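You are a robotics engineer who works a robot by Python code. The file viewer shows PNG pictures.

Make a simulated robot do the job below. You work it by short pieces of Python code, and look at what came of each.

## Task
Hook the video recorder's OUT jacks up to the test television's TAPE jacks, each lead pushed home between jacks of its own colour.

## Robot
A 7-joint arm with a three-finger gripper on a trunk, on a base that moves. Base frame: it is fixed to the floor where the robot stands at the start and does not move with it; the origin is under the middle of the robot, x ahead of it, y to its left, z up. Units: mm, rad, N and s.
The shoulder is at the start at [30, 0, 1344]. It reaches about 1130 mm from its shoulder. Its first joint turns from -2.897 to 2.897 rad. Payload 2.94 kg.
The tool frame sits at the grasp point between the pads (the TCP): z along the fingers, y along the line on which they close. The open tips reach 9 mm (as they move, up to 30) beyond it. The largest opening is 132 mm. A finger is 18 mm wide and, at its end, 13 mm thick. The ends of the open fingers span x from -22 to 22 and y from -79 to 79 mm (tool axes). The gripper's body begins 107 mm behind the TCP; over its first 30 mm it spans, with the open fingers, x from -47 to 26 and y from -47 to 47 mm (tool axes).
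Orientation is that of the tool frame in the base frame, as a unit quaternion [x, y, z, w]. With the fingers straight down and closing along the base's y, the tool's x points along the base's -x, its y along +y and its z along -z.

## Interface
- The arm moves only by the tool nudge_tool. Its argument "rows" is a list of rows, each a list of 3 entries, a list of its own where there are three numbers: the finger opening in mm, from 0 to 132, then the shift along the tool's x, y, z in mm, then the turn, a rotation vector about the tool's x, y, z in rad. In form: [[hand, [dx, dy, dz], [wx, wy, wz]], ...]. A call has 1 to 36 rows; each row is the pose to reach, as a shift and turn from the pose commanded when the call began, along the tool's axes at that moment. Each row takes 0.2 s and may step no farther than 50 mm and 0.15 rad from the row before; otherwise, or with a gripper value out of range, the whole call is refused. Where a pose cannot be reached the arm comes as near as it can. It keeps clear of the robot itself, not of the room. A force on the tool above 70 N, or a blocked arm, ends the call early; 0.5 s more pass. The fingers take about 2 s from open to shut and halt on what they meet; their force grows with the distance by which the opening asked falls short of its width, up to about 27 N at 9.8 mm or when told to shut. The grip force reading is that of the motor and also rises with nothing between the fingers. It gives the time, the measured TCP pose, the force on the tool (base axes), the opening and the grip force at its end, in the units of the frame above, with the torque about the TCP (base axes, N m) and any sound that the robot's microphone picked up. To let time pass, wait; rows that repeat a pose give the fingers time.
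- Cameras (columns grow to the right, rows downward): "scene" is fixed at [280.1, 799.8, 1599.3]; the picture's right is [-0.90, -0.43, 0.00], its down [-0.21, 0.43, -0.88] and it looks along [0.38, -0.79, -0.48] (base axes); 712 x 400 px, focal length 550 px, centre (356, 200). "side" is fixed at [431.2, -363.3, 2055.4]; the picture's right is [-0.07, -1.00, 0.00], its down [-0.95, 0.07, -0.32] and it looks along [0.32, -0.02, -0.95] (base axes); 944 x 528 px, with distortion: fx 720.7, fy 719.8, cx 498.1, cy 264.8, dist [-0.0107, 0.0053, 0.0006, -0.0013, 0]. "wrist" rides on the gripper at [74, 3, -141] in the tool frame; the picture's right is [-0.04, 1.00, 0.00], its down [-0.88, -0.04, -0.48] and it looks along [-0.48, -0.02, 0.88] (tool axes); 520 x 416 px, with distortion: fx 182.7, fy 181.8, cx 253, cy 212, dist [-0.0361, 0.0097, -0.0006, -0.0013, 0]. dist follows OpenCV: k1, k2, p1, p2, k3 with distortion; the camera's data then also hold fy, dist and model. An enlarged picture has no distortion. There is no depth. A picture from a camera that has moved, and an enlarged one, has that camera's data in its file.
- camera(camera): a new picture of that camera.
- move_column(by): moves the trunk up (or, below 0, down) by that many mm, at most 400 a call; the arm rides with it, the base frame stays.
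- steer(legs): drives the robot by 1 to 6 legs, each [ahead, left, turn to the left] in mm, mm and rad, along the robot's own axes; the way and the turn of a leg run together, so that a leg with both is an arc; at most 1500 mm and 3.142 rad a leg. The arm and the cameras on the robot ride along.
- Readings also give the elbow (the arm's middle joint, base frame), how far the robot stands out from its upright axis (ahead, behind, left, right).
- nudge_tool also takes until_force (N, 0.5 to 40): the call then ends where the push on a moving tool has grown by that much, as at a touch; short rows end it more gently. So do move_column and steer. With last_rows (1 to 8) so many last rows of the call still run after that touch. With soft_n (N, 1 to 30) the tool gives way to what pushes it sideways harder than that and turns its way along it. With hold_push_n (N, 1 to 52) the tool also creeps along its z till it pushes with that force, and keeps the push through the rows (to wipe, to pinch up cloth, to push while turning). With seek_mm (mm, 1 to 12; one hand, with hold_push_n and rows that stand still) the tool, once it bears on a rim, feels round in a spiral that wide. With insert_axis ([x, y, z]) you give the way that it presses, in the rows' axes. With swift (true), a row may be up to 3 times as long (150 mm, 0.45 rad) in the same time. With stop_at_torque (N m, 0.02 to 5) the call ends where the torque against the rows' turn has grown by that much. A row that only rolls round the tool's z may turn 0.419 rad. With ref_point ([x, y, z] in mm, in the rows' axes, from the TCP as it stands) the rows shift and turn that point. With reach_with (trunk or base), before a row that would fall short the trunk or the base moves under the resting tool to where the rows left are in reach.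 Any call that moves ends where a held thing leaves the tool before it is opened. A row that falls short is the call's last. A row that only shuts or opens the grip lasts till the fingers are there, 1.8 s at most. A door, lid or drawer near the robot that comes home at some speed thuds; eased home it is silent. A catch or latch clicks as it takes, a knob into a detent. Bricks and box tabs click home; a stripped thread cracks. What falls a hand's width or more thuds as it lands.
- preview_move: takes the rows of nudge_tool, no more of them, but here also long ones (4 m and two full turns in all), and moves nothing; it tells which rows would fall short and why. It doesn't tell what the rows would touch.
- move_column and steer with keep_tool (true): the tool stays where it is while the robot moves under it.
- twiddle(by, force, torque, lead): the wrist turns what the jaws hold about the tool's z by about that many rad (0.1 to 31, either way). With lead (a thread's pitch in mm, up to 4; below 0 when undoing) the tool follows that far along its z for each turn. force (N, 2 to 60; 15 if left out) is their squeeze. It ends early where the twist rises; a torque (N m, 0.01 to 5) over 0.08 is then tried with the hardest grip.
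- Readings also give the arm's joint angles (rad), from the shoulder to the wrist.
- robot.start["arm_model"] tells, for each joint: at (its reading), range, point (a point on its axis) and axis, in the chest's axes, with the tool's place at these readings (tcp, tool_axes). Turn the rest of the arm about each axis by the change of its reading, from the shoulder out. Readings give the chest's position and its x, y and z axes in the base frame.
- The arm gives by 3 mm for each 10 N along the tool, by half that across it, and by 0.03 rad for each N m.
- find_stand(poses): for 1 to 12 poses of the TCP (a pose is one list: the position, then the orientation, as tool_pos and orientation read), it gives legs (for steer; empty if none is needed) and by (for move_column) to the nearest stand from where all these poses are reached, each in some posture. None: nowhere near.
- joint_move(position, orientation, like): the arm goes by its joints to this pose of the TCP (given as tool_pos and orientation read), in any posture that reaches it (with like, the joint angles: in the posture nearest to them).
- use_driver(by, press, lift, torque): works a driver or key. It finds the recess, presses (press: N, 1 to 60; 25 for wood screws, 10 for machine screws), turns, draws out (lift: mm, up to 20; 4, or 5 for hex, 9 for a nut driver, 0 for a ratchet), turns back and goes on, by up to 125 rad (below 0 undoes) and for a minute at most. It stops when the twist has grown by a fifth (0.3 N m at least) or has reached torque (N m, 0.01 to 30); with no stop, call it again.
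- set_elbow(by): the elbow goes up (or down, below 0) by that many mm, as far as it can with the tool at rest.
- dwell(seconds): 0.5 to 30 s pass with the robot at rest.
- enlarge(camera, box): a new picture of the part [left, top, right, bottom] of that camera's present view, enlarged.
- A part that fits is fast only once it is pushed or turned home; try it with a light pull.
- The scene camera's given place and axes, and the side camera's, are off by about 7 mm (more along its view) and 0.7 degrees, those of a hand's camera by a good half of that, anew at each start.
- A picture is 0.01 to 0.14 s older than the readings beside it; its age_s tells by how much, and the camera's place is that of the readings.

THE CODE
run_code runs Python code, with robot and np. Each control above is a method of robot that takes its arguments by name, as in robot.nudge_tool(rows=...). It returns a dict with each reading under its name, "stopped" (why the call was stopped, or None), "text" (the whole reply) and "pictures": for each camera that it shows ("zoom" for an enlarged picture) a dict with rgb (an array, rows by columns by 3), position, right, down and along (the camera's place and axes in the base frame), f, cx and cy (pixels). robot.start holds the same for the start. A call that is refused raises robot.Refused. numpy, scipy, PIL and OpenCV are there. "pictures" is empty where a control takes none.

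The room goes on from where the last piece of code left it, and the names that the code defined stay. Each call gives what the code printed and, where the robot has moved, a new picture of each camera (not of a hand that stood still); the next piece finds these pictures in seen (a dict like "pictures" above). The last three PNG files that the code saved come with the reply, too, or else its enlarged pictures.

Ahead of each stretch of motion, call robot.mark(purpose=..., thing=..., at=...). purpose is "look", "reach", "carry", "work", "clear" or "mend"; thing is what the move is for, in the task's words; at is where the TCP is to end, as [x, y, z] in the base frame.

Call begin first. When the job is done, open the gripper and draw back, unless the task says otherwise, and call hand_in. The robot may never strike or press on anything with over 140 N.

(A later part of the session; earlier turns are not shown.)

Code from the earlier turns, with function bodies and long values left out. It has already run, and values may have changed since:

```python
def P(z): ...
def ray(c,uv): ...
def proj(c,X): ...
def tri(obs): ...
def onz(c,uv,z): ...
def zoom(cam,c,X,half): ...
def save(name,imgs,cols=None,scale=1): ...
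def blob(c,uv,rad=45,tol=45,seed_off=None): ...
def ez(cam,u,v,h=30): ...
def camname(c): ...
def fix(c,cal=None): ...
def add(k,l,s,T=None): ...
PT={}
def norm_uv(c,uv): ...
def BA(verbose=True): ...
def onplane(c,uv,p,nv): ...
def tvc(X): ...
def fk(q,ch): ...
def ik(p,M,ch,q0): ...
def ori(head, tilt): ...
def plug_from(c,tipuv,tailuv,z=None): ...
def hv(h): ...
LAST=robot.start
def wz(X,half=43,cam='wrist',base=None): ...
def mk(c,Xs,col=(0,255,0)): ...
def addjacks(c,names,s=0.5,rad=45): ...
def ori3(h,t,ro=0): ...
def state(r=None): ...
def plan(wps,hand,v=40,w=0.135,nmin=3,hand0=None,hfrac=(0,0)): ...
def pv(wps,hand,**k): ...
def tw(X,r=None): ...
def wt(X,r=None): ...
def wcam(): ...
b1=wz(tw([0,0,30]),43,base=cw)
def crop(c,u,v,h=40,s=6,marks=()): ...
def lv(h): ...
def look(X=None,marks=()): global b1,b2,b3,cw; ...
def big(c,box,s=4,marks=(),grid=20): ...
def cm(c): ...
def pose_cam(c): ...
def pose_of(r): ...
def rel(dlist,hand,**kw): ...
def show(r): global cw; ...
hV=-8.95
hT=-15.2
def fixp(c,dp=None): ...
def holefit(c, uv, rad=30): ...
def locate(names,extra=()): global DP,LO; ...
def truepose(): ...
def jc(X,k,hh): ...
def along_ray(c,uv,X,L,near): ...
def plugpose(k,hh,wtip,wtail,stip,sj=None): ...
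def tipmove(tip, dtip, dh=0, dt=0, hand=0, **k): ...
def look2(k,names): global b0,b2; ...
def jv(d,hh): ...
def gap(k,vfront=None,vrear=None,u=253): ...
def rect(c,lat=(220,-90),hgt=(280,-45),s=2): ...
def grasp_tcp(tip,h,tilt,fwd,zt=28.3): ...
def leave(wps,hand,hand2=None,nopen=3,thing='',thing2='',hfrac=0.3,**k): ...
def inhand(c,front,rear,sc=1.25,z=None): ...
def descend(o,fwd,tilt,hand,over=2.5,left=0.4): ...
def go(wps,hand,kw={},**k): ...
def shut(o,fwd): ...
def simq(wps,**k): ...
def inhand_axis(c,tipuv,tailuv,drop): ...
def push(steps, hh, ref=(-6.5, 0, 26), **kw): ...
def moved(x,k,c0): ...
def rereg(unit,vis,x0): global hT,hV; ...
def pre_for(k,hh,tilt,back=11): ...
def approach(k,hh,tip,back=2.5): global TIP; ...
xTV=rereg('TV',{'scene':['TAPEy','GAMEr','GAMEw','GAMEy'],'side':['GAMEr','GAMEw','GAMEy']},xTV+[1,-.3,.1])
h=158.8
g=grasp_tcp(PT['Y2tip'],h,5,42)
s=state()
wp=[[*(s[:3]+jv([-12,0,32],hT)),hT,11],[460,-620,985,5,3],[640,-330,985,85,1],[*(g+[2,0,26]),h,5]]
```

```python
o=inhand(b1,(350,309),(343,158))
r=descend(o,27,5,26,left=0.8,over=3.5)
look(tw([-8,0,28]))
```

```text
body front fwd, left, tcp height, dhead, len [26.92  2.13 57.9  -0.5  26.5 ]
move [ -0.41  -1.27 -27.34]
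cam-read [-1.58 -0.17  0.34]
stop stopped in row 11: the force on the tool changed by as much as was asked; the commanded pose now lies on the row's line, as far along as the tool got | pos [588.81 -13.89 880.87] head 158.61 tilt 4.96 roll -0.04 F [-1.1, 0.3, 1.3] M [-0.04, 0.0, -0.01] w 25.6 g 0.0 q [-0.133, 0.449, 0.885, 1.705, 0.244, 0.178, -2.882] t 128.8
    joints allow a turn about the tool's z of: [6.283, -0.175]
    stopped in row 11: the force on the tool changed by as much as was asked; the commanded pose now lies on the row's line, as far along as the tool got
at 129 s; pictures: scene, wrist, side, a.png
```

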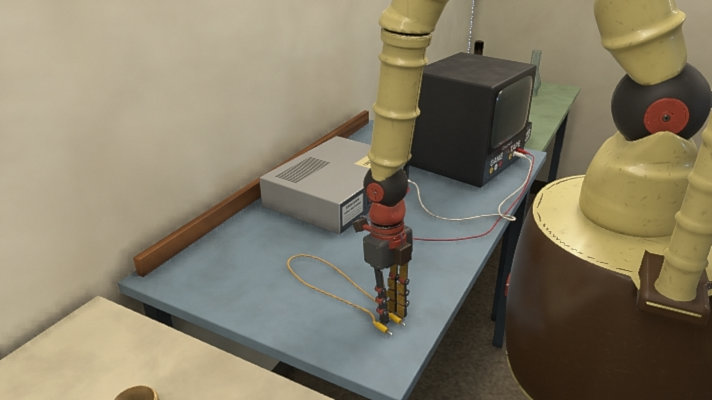

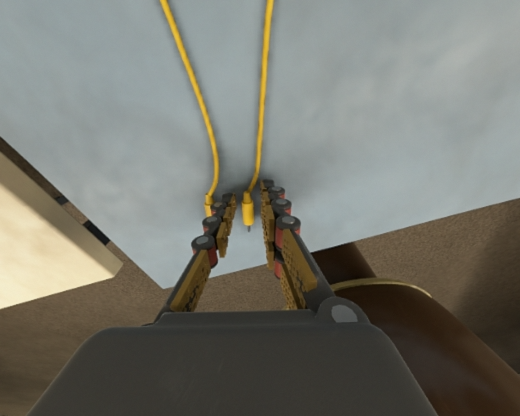

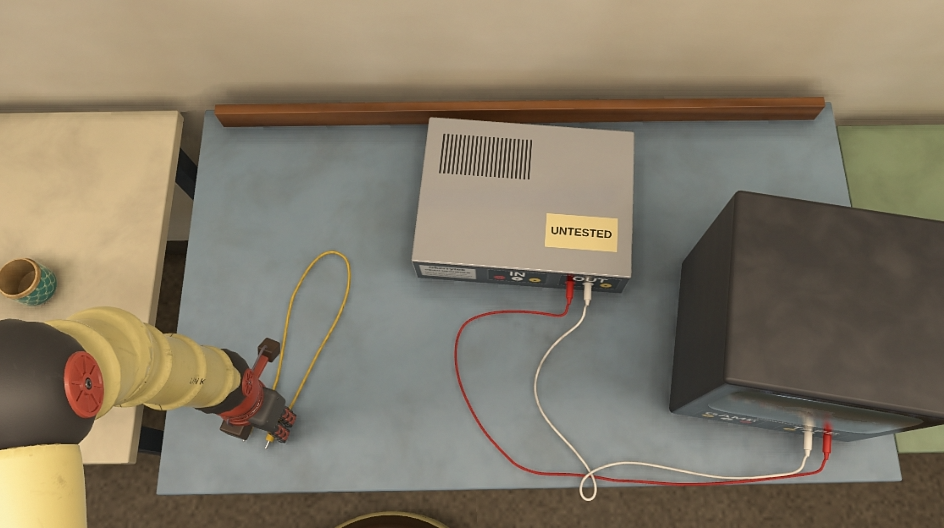

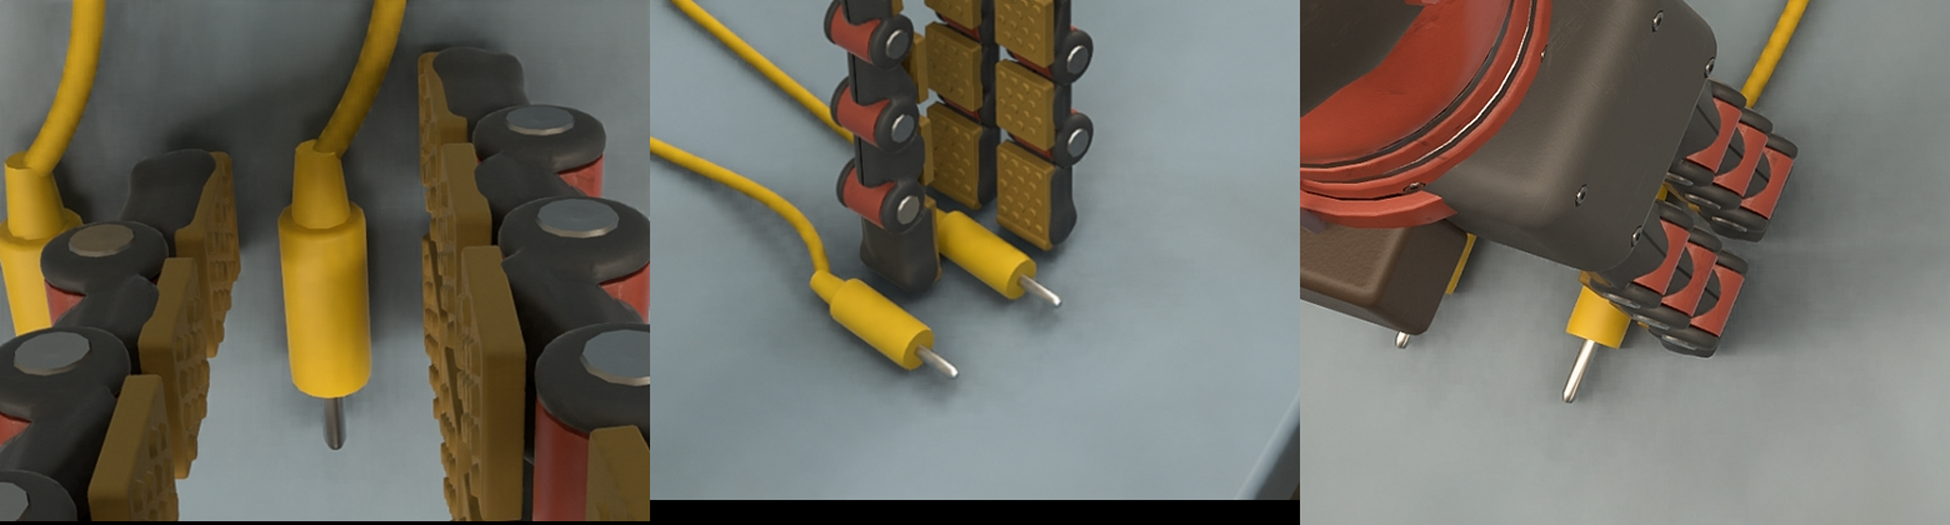

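```python
o=inhand(b1,(332,398),(321,236),z=LAST['_cam'][0][2]-32+11.9)
r=shut(o,27.3)
look(tw([-8,0,28]))
```

```text
body front fwd, left, tcp height, dhead, len [28.17 -0.34 30.54  0.01 26.79]
cam-read [-2.72 -1.66 -0.82]
stop None | pos [590.34 -11.83 880.79] head 158.64 tilt 5.10 roll 0.21 F [0.5, -3.2, 7.3] M [-0.03, 0.14, 0.06] w 11.9 g 26.8 q [-0.14, 0.459, 0.876, 1.703, 0.227, 0.182, -2.859] t 130.6
    joints allow a turn about the tool's z of: [6.283, -0.175]
at 131 s; pictures: scene, wrist, side, a.png
```

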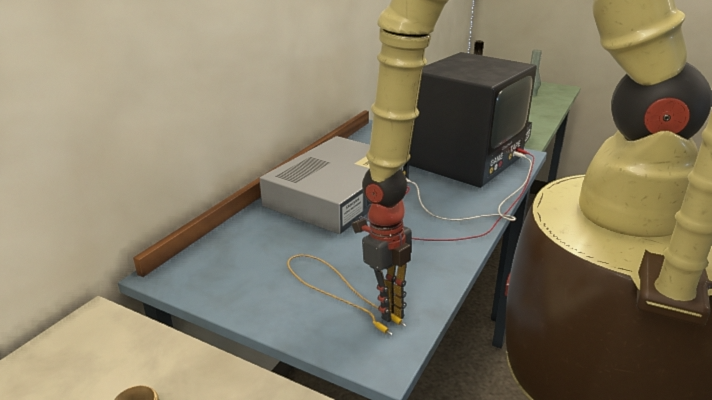

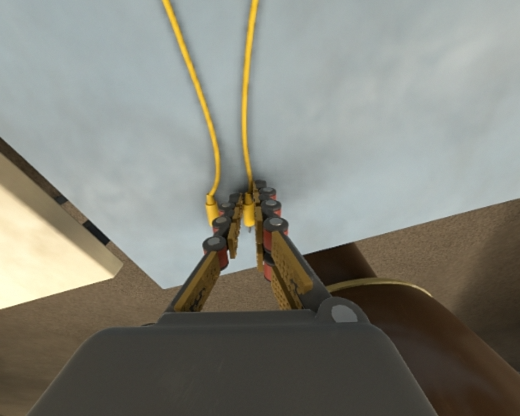

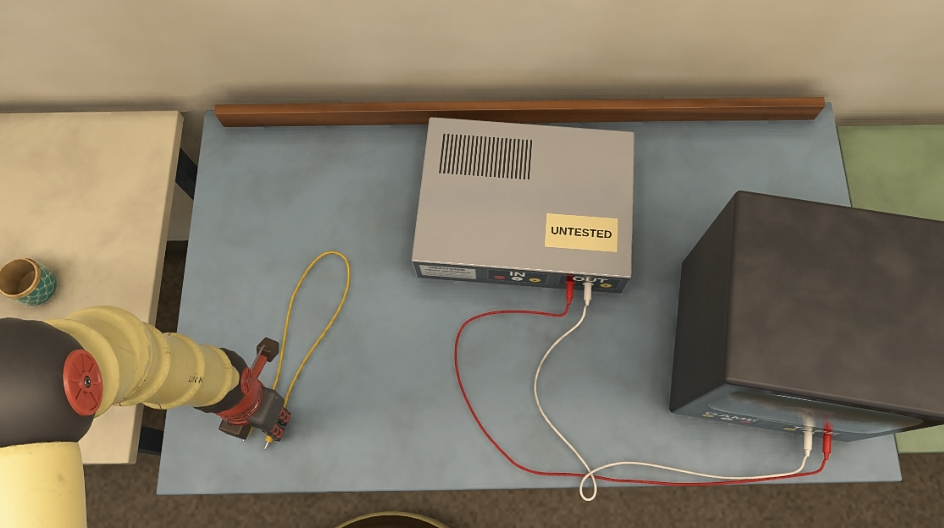

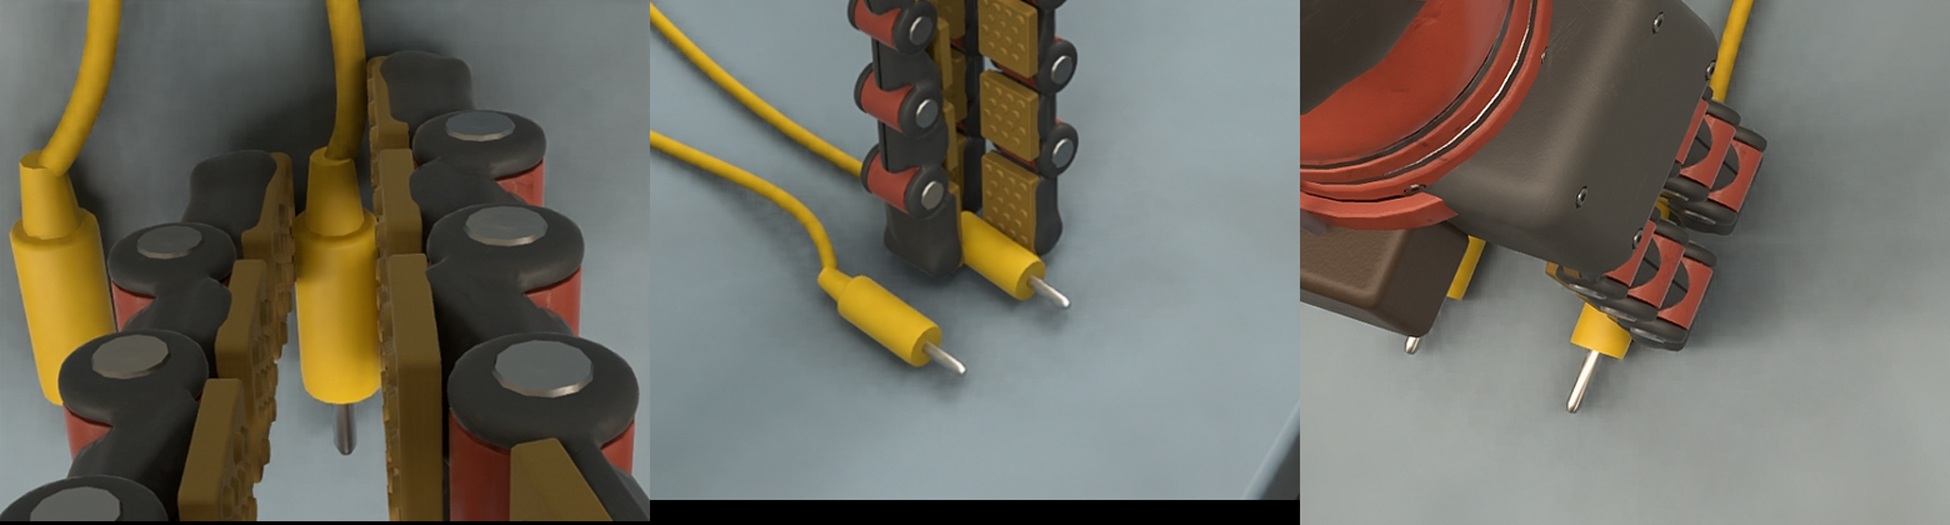

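```python
TIP=inhand_axis(b1,(345.5/1.25,455/1.25-8.5),(332/1.25,153/1.25),25.2)
pre=pre_for('OUTy',hV,5.2,14)+jv([0,-1.5,4],hV)
robot.mark(purpose='carry',thing='yellow lead, to the recorder OUT yellow jack',at=[float(x) for x in pre+hv(hV)*12-[0,0,4]])
s=state()
wp=[[s[0]+10,s[1]-10,925,155,4.5],[680,-190,1010,75,2],[695,-440,995,5,3],[*(pre+jv([-16,4,35],hV)),hV+1.5,5],[*pre,hV+0.7,5.2]]
print(simq(wp)[::2])
r=go(wp,0)
if not r['stopped']: look2('OUTy',['OUTy','INy','INw','INr'])
```

```text
tip [-38.79   0.08  28.78] tail [10.17  0.81 24.39] L 49.16458608803292
[[ 592.89  -14.12  893.58  157.85    4.94   -0.12    0.45    0.86    1.72    0.21    0.2    -2.84    0.  ]
 [ 611.59  -36.5   944.86  148.66    4.03   -0.06    0.36    0.79    1.78    0.16    0.27   -2.69    0.  ]
 [ 632.45  -66.99  973.06  133.31    3.26    0.01    0.33    0.74    1.8     0.14    0.31   -2.47    0.  ]
 [ 649.24  -96.33  990.33  117.95    2.72    0.08    0.32    0.71    1.79    0.12    0.35   -2.25    0.  ]
 [ 663.15 -126.76 1001.62  102.59    2.33    0.14    0.33    0.68    1.78    0.11    0.37   -2.03    0.  ]
 [ 674.09 -159.94 1008.21   87.22    2.07    0.21    0.34    0.65    1.76    0.1     0.4    -1.82    0.  ]
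 [ 681.03 -198.41 1009.97   71.85    2.      0.28    0.37    0.63    1.73    0.09    0.41   -1.62    0.  ]
 [ 684.78 -240.97 1009.1    56.48    2.07    0.36    0.4     0.62    1.7     0.09    0.42   -1.42    0.  ]
 [ 687.35 -287.49 1007.08   41.12    2.21    0.44    0.43    0.6     1.66    0.08    0.44   -1.23    0.  ]
 [ 689.69 -340.94 1003.7    25.75    2.44    0.52    0.49    0.57    1.6     0.08    0.46   -1.04    0.  ]
 [ 693.01 -408.56  998.09   10.39    2.8     0.62    0.56    0.54    1.51    0.07    0.51   -0.86    0.  ]
 [ 697.36 -487.05  986.88   -0.63    3.61    0.72    0.68    0.49    1.37    0.08    0.56   -0.77    0.  ]
 [ 704.46 -557.71  954.85   -7.41    4.99    0.79    0.84    0.43    1.21    0.09    0.6    -0.74    0.  ]
 [ 719.83 -564.51  919.15   -8.25    5.2     0.78    0.94    0.42    1.13    0.1     0.59   -0.72    0.  ]]
cam-read [-0.35 -0.98  0.68]
stop None | pos [ 718.83 -566.19  918.34] head -8.24 tilt 5.39 roll 0.25 F [-0.3, 0.5, 0.0] M [-0.01, 0.03, -0.01] w 11.9 g 26.4 q [0.778, 0.901, 0.447, 1.143, 0.112, 0.578, -0.73] t 137.0
    joints allow a turn about the tool's z of: [3.665, -2.269]
dp [ 0.03  0.01 -0.1 ] [-3.13 -0.96  0.45] res [-0.23 -0.1   0.23 -0.1   0.29  0.17 -0.33 -0.02] sd [0.39 0.25 0.48]
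true TCP [ 715.52 -567.65  919.12] tip (if unmoved) rel jack [-15.06  -3.46   2.91]
at 137 s; pictures: scene, wrist, side, b.png
```

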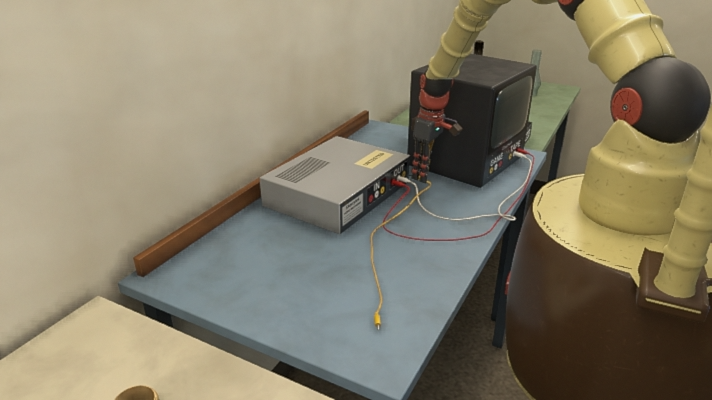

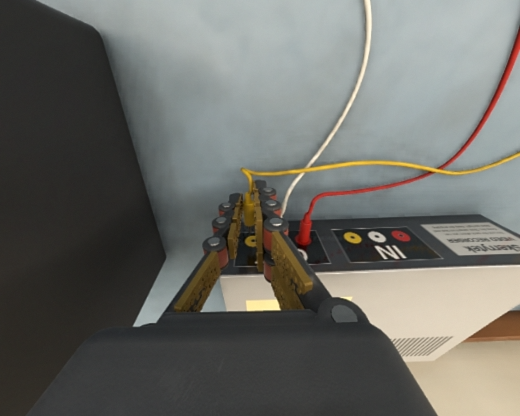

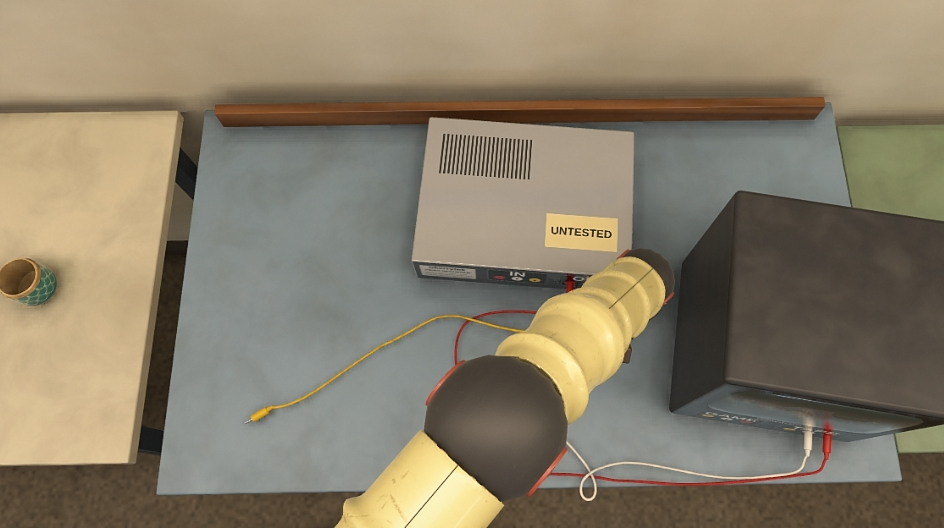

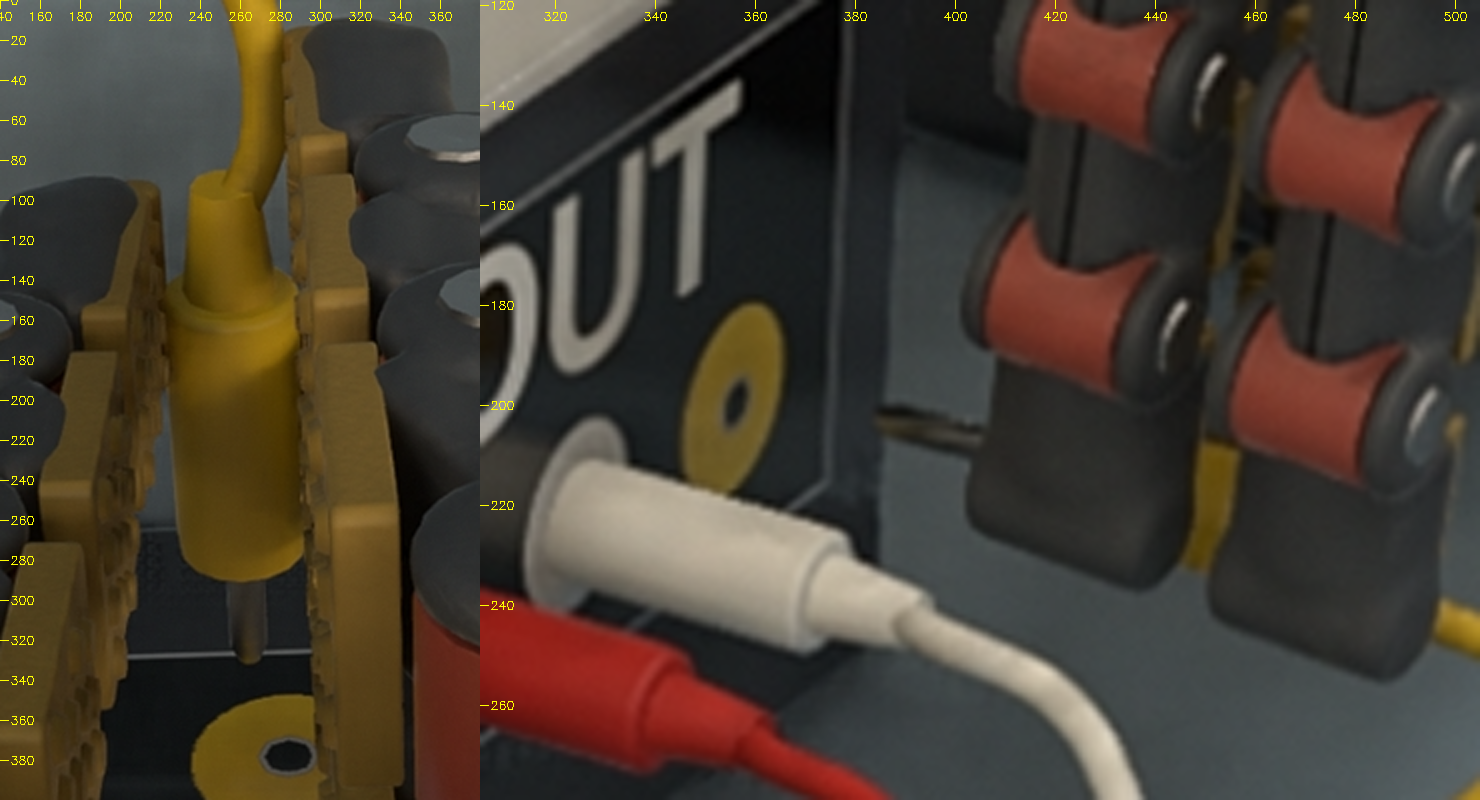

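```python
tip,a=plugpose('OUTy',hV,(264.3,323.5),(252,92),(387,202.7),('OUTy',(356,199.6)))
def approach(k,hh,tip,aim):
    global TIP
    p,M=truepose(); tip=(tip+p+M@TIP)/2; TIP=M.T@(tip-p)
    d=PT[k]+jv(aim,hh)-tip
    return rel([d*0.15,d*0.45,d*0.75,d*0.93,d],0)
r=approach('OUTy',hV,tip,[-3.2,-1.6,0.4])
look2('OUTy',['INy','INw','INr'])
```

```text
off [-0.02  0.29] err [0.02 0.02] tip rel jack (fwd,left,up) [-13.47  -3.42   1.09] head 0.14 pitch 1.58 tip in tool [-41.8    0.07  30.88]
cam-read [-0.21  0.46  1.74]
stop None | pos [ 729.99 -565.17  912.97] head -8.21 tilt 5.40 roll 0.41 F [0.7, -0.1, 0.4] M [0.01, -0.01, 0.03] w 11.9 g 26.8 q [0.766, 0.925, 0.435, 1.117, 0.108, 0.59, -0.716] t 138.1
    joints allow a turn about the tool's z of: [3.665, -2.269]
dp [0.09 0.   0.03] [-2.6  -0.74 -0.32] res [-0.43 -0.22  0.47  0.08 -0.06  0.09] sd [0.82 0.39 0.89]
true TCP [ 727.29 -565.69  913.52] tip (if unmoved) rel jack [-2.92  0.53 -3.58]
at 138 s; pictures: scene, wrist, side, b.png
```

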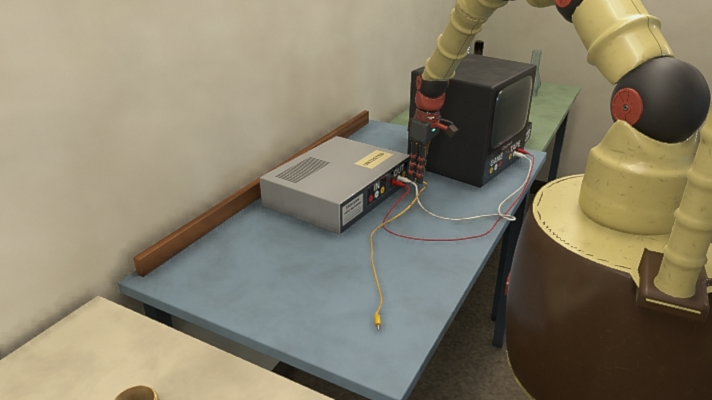

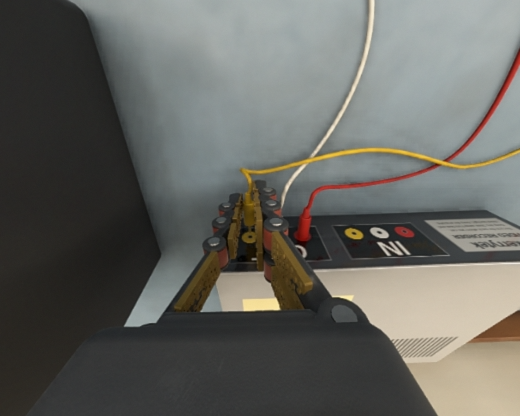

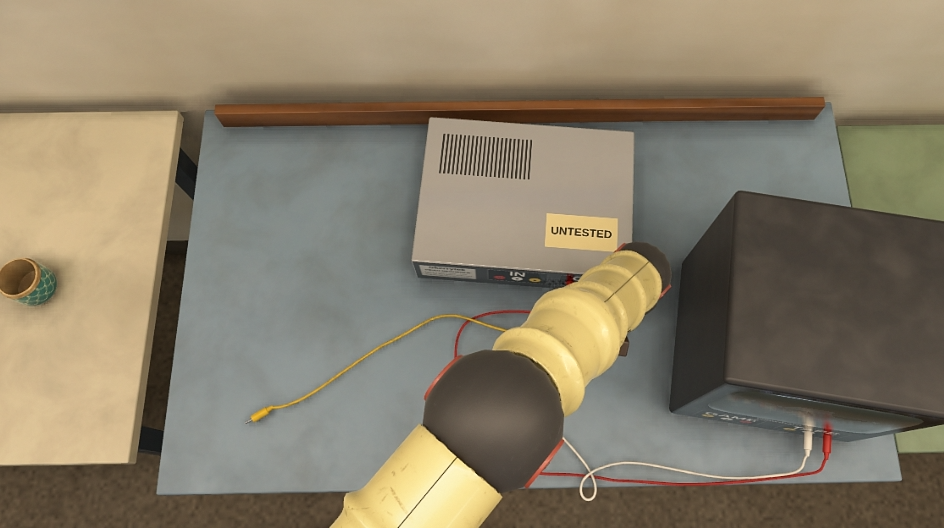

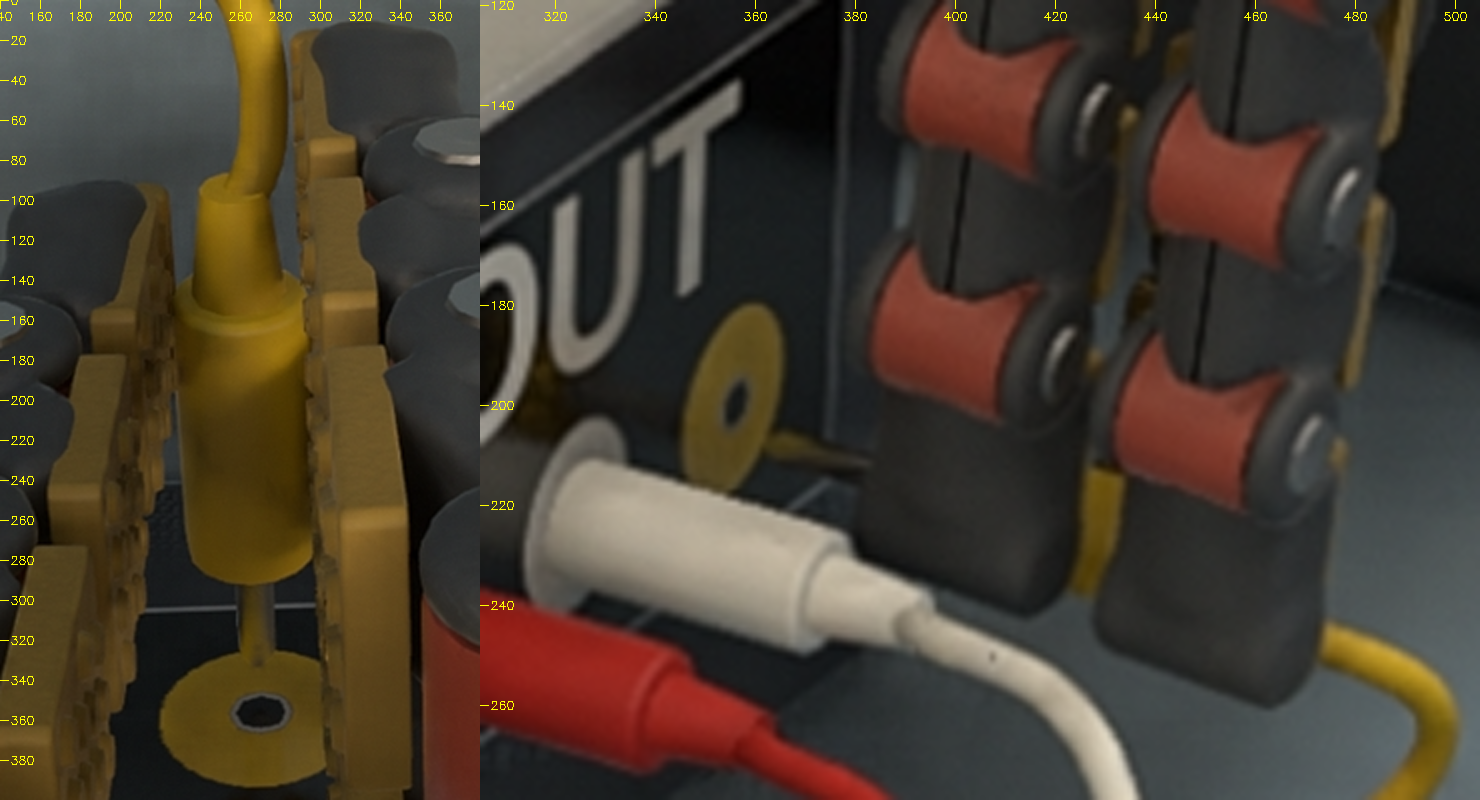

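```python
locate(['OUTy','INy','INw','INr']);
tip,a=plugpose('OUTy',hV,(268.5,325),(256.5,94),(365.5,208),('OUTy',(356,199.6)))
p,M=truepose(); tip=(tip+p+M@TIP)/2; TIP=M.T@(tip-p)
e=jc(tip,'OUTy',hV); print(e); d=jv([-1.2-e[0],-e[1],-e[2]],hV)
r=rel([d*0.6,d],0)
look2('OUTy',['INy','INw','INr'])
```

```text
dp [-0.01  0.01 -0.08] [-3.61 -1.15  0.67] res [-0.24 -0.04  0.12 -0.18  0.53  0.09 -0.45  0.07] sd [0.36 0.22 0.44]
off [-0.02  0.29] err [0.1 0.1] tip rel jack (fwd,left,up) [-3.61 -0.17 -3.04] head 0.12 pitch 0.72 tip in tool [-41.29   0.05  30.38]
[-3.73 -0.16 -2.81]
cam-read [-1.77 -1.24 -0.27]
stop None | pos [ 732.61 -563.72  916.57] head -8.28 tilt 5.25 roll 0.36 F [0.4, 0.3, -0.3] M [0.01, 0.02, -0.02] w 11.9 g 27.0 q [0.763, 0.925, 0.431, 1.114, 0.106, 0.597, -0.709] t 138.9
    joints allow a turn about the tool's z of: [3.665, -2.269]
dp [ 0.05 -0.01  0.01] [-0.77 -0.92  0.29] res [-0.25 -0.05  0.26  0.02 -0.03  0.03] sd [0.8  0.38 0.9 ]
true TCP [ 730.96 -565.27  916.72] tip (if unmoved) rel jack [ 0.67  1.47 -0.74]
at 139 s; pictures: scene, wrist, side, b.png
```

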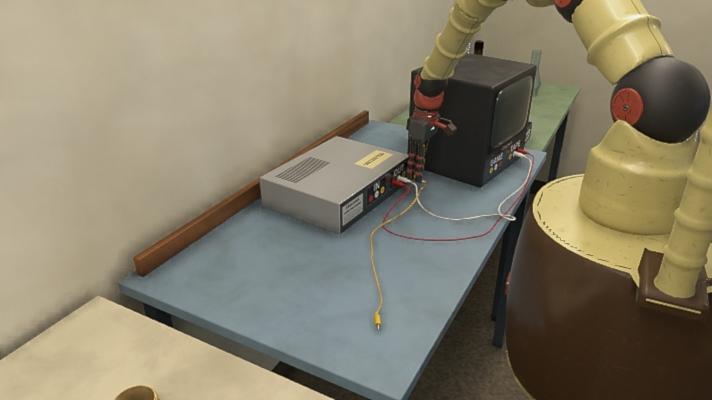

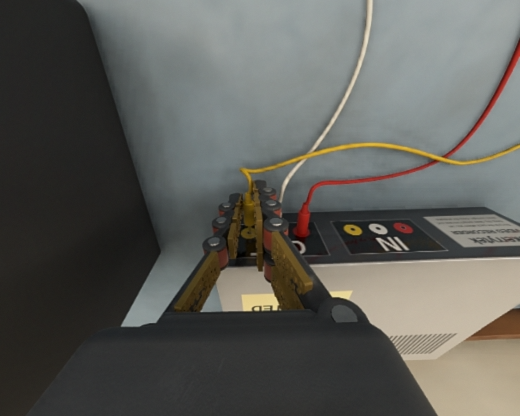

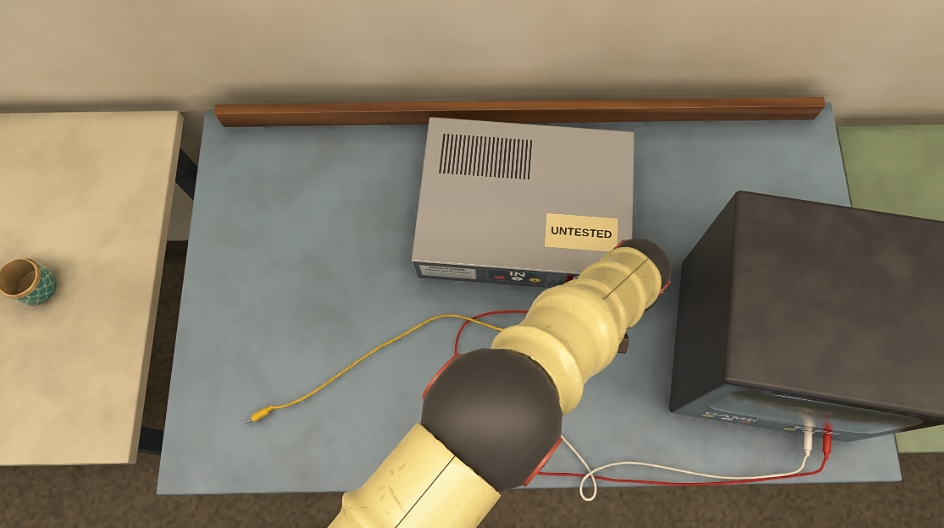

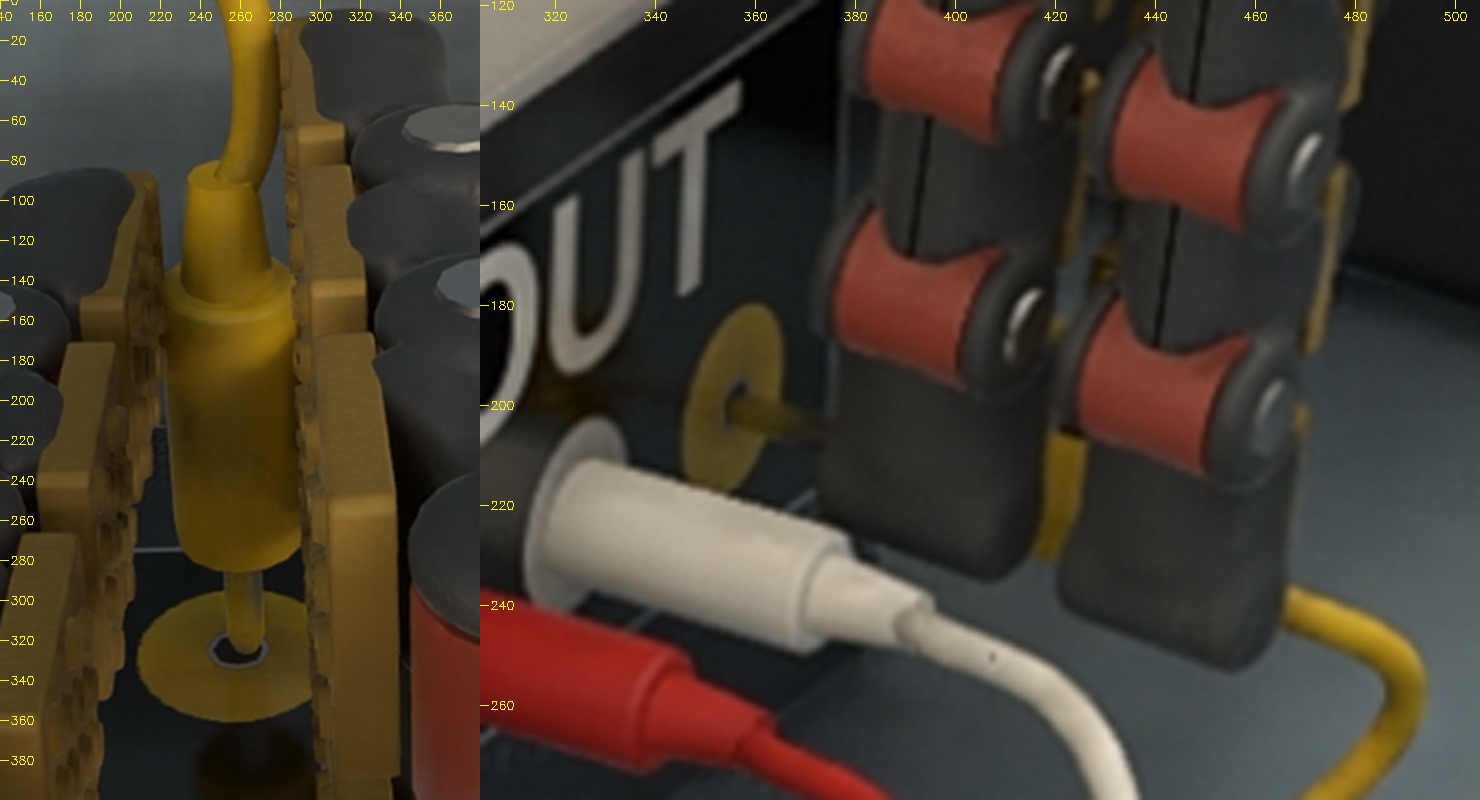

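```python
robot.mark(purpose='work',thing='yellow lead, push home in the recorder OUT yellow jack',at=[float(x) for x in state()[:3]+hv(hV)*14])
r=push([(x,-0.6,0.1,max(0,(x-10)*0.06)) for x in (1,3,6,9,12,15,17.5,19.5,21,22.4,23.4)],hV,until_force=27)
try: look2('OUTy',['INy','INw','INr'])
except Exception as ex: print(ex)
y1=ez('side',260,414,60); y2=ez('scene',378,320,50); save('c.png',[y1,y2])
```

```text
cam-read [ 0.57 -2.77  0.53]
stop None | pos [ 747.69 -567.79  915.87] head -8.28 tilt 5.13 roll 0.43 F [-19.2, 1.9, 3.9] M [0.06, 0.46, -0.03] w 11.9 g 27.2 q [0.747, 0.972, 0.401, 1.058, 0.091, 0.639, -0.675] t 141.3
    joints allow a turn about the tool's z of: [3.665, -2.269]
    heard: snap
dp [0.06 0.   0.02] [-2.12  1.22 -0.07] res [-0.22 -0.22  0.35  0.13 -0.11  0.05] sd [0.75 0.38 0.9 ]
true TCP [ 745.85 -567.95  916.06] tip (if unmoved) rel jack [15.73  1.21 -1.52]
at 141 s; pictures: scene, wrist, side, b.png, c.png
```

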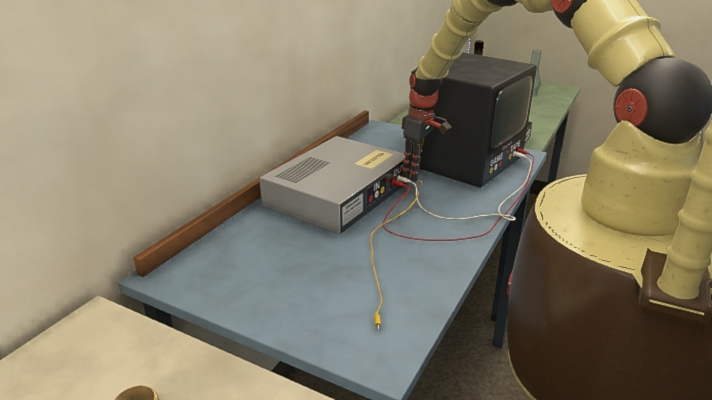

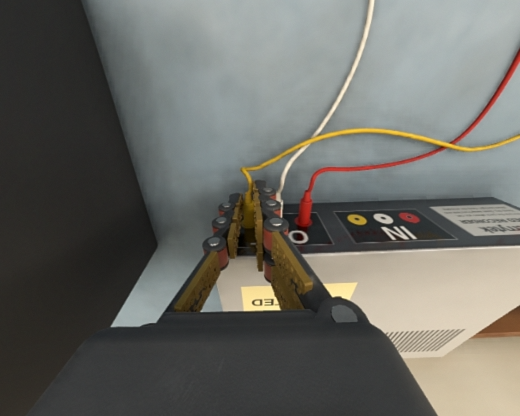

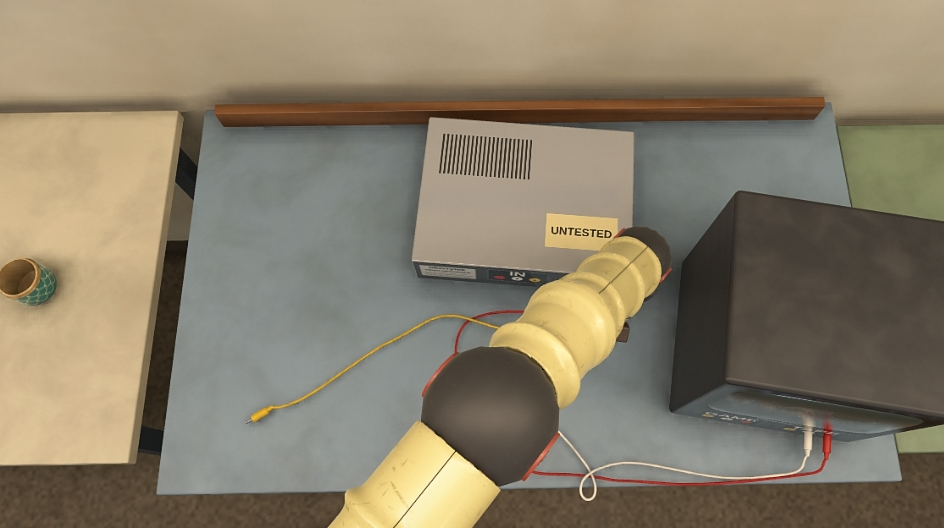

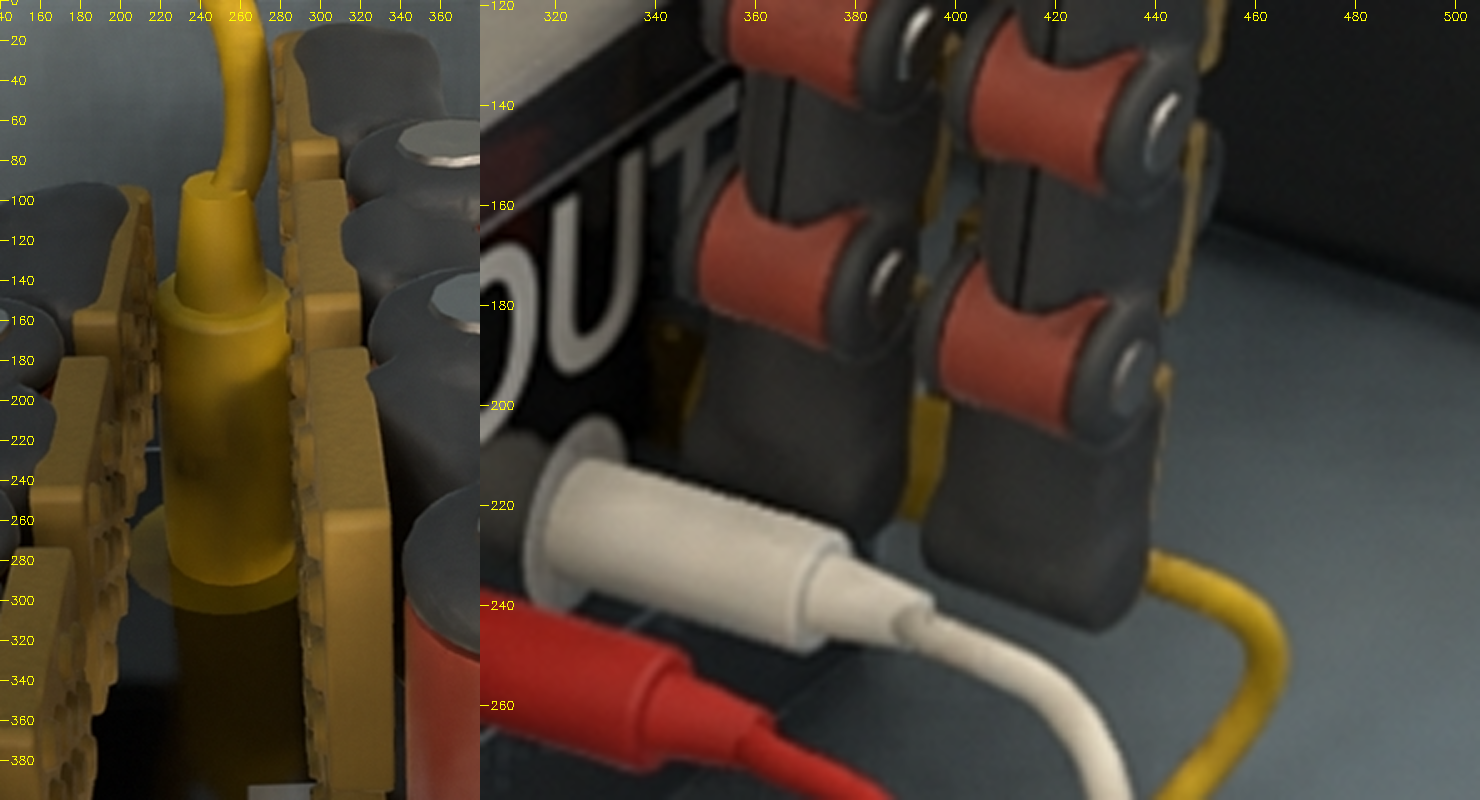

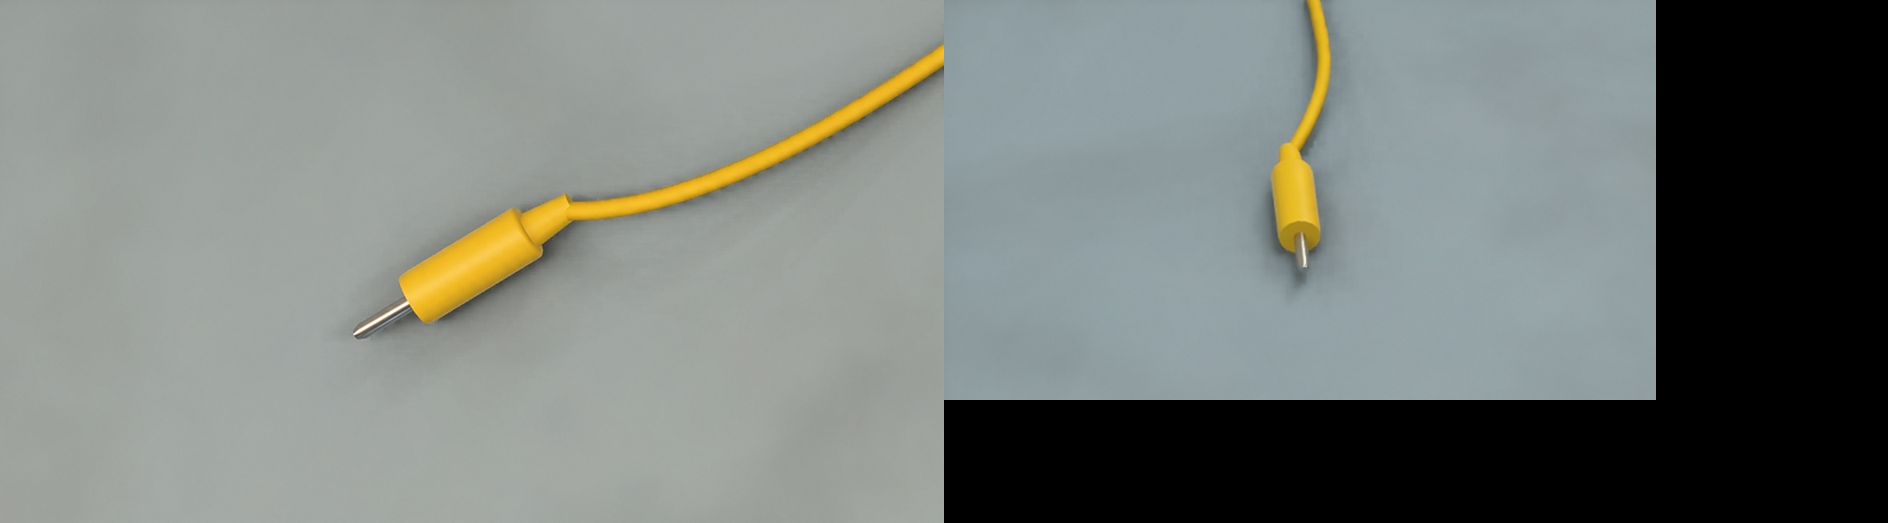

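```python
gap('OUTy',292,167,255)
robot.mark(purpose='work',thing='yellow lead, light pull to check',at=[float(x) for x in state()[:3]])
p_before=truepose()[0]
r=rel([-hv(hV)*x for x in (4,8,10.5,11.4)],0)
look2('OUTy',['INy','INw','INr'])
pull=np.array(r['ft_force'])@hv(hV); mv=(truepose()[0]-p_before)@hv(hV); print('pull',pull,'moved',mv)
assert pull>1.0 and mv>-1.2
print(tri([(fix(y1),(353,337)),(fix(y2),(360,268))]))
tipY,h,L=plug_from(y1,(353,337),(571,205),855); print(tipY,h,L)
g=grasp_tcp(tipY,h,5.6,44); s=state()
wp=[[*(s[:3]+jv([-6,0,32],hV)),hV+1,5.5],[700,-400,985,20,2],[*(g+[2,0,26]),h,5.6]]
print(simq(wp,v=44)[::2])
r=leave(wp,17,26,thing='yellow lead, recorder end',thing2='yellow lead, second plug',v=44)
look(tw([-8,0,35]))
```

```text
front [0.29 0.92 5.9 ]
rear [-25.53   1.93   5.9 ]
cam-read [ 0.4  -2.28 -0.66]
stop None | pos [ 747.9  -567.94  914.97] head -8.12 tilt 6.18 roll 0.19 F [6.0, 0.5, -3.7] M [-0.01, 0.02, 0.08] w 11.9 g 27.4 q [0.756, 0.942, 0.421, 1.087, 0.12, 0.599, -0.714] t 142.5
    joints allow a turn about the tool's z of: [3.665, -2.269]
dp [ 0.15 -0.01  0.02] [-2.55  1.17  0.99] res [-0.39 -0.3   0.5   0.16 -0.09  0.11] sd [0.77 0.38 0.89]
true TCP [ 745.55 -567.91  915.63] tip (if unmoved) rel jack [15.97  1.2  -1.04]
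pull 5.849160633453789 moved -0.2973199354190361
(array([593.63,  36.52, 855.51]), array([0.21, 0.21]))
[593.5   36.63 855.  ] 118.26434967540126 50.988110201481426
[[ 745.78 -567.78  929.15   -8.09    5.92    0.76    0.94    0.42    1.09    0.11    0.62   -0.7     0.  ]
 [ 726.02 -523.97  970.2    -1.15    3.82    0.73    0.79    0.46    1.24    0.07    0.62   -0.77    0.  ]
 [ 708.53 -440.78  982.99   12.57    2.31    0.64    0.64    0.53    1.41    0.06    0.55   -0.91    0.  ]
 [ 691.28 -361.98  984.92   27.62    2.      0.55    0.52    0.59    1.55    0.07    0.46   -1.09    0.  ]
 [ 674.72 -289.3   983.64   42.75    2.05    0.44    0.44    0.64    1.66    0.09    0.39   -1.27    0.  ]
 [ 659.45 -220.93  979.45   57.87    2.23    0.33    0.38    0.69    1.74    0.12    0.33   -1.45    0.  ]
 [ 645.76 -157.54  970.84   72.99    2.62    0.21    0.34    0.74    1.78    0.17    0.28   -1.65    0.  ]
 [ 633.88  -99.68  956.54   88.1     3.28    0.09    0.32    0.8     1.78    0.24    0.25   -1.86    0.  ]
 [ 624.02  -47.76  935.47  103.2     4.25   -0.03    0.32    0.88    1.73    0.32    0.24   -2.09    0.  ]
 [ 617.46   -9.28  912.15  115.76    5.35   -0.11    0.34    0.96    1.65    0.38    0.25   -2.28    0.  ]]
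20 every row is in reach
opened 16.9 [-0.3, -0.1, 0.3] None
cam-read [-0.35 -0.47  1.63]
stop None | pos [612.53  -1.34 907.61] head 118.21 tilt 5.65 roll -0.25 F [0.4, 0.0, -0.4] M [-0.01, -0.02, 0.0] w 25.7 g 0.0 q [-0.12, 0.328, 0.981, 1.634, 0.389, 0.246, -2.327] t 149.2
    joints allow a turn about the tool's z of: [6.109, -0.698]
at 149 s; pictures: scene, wrist, side, b.png, a.png
```

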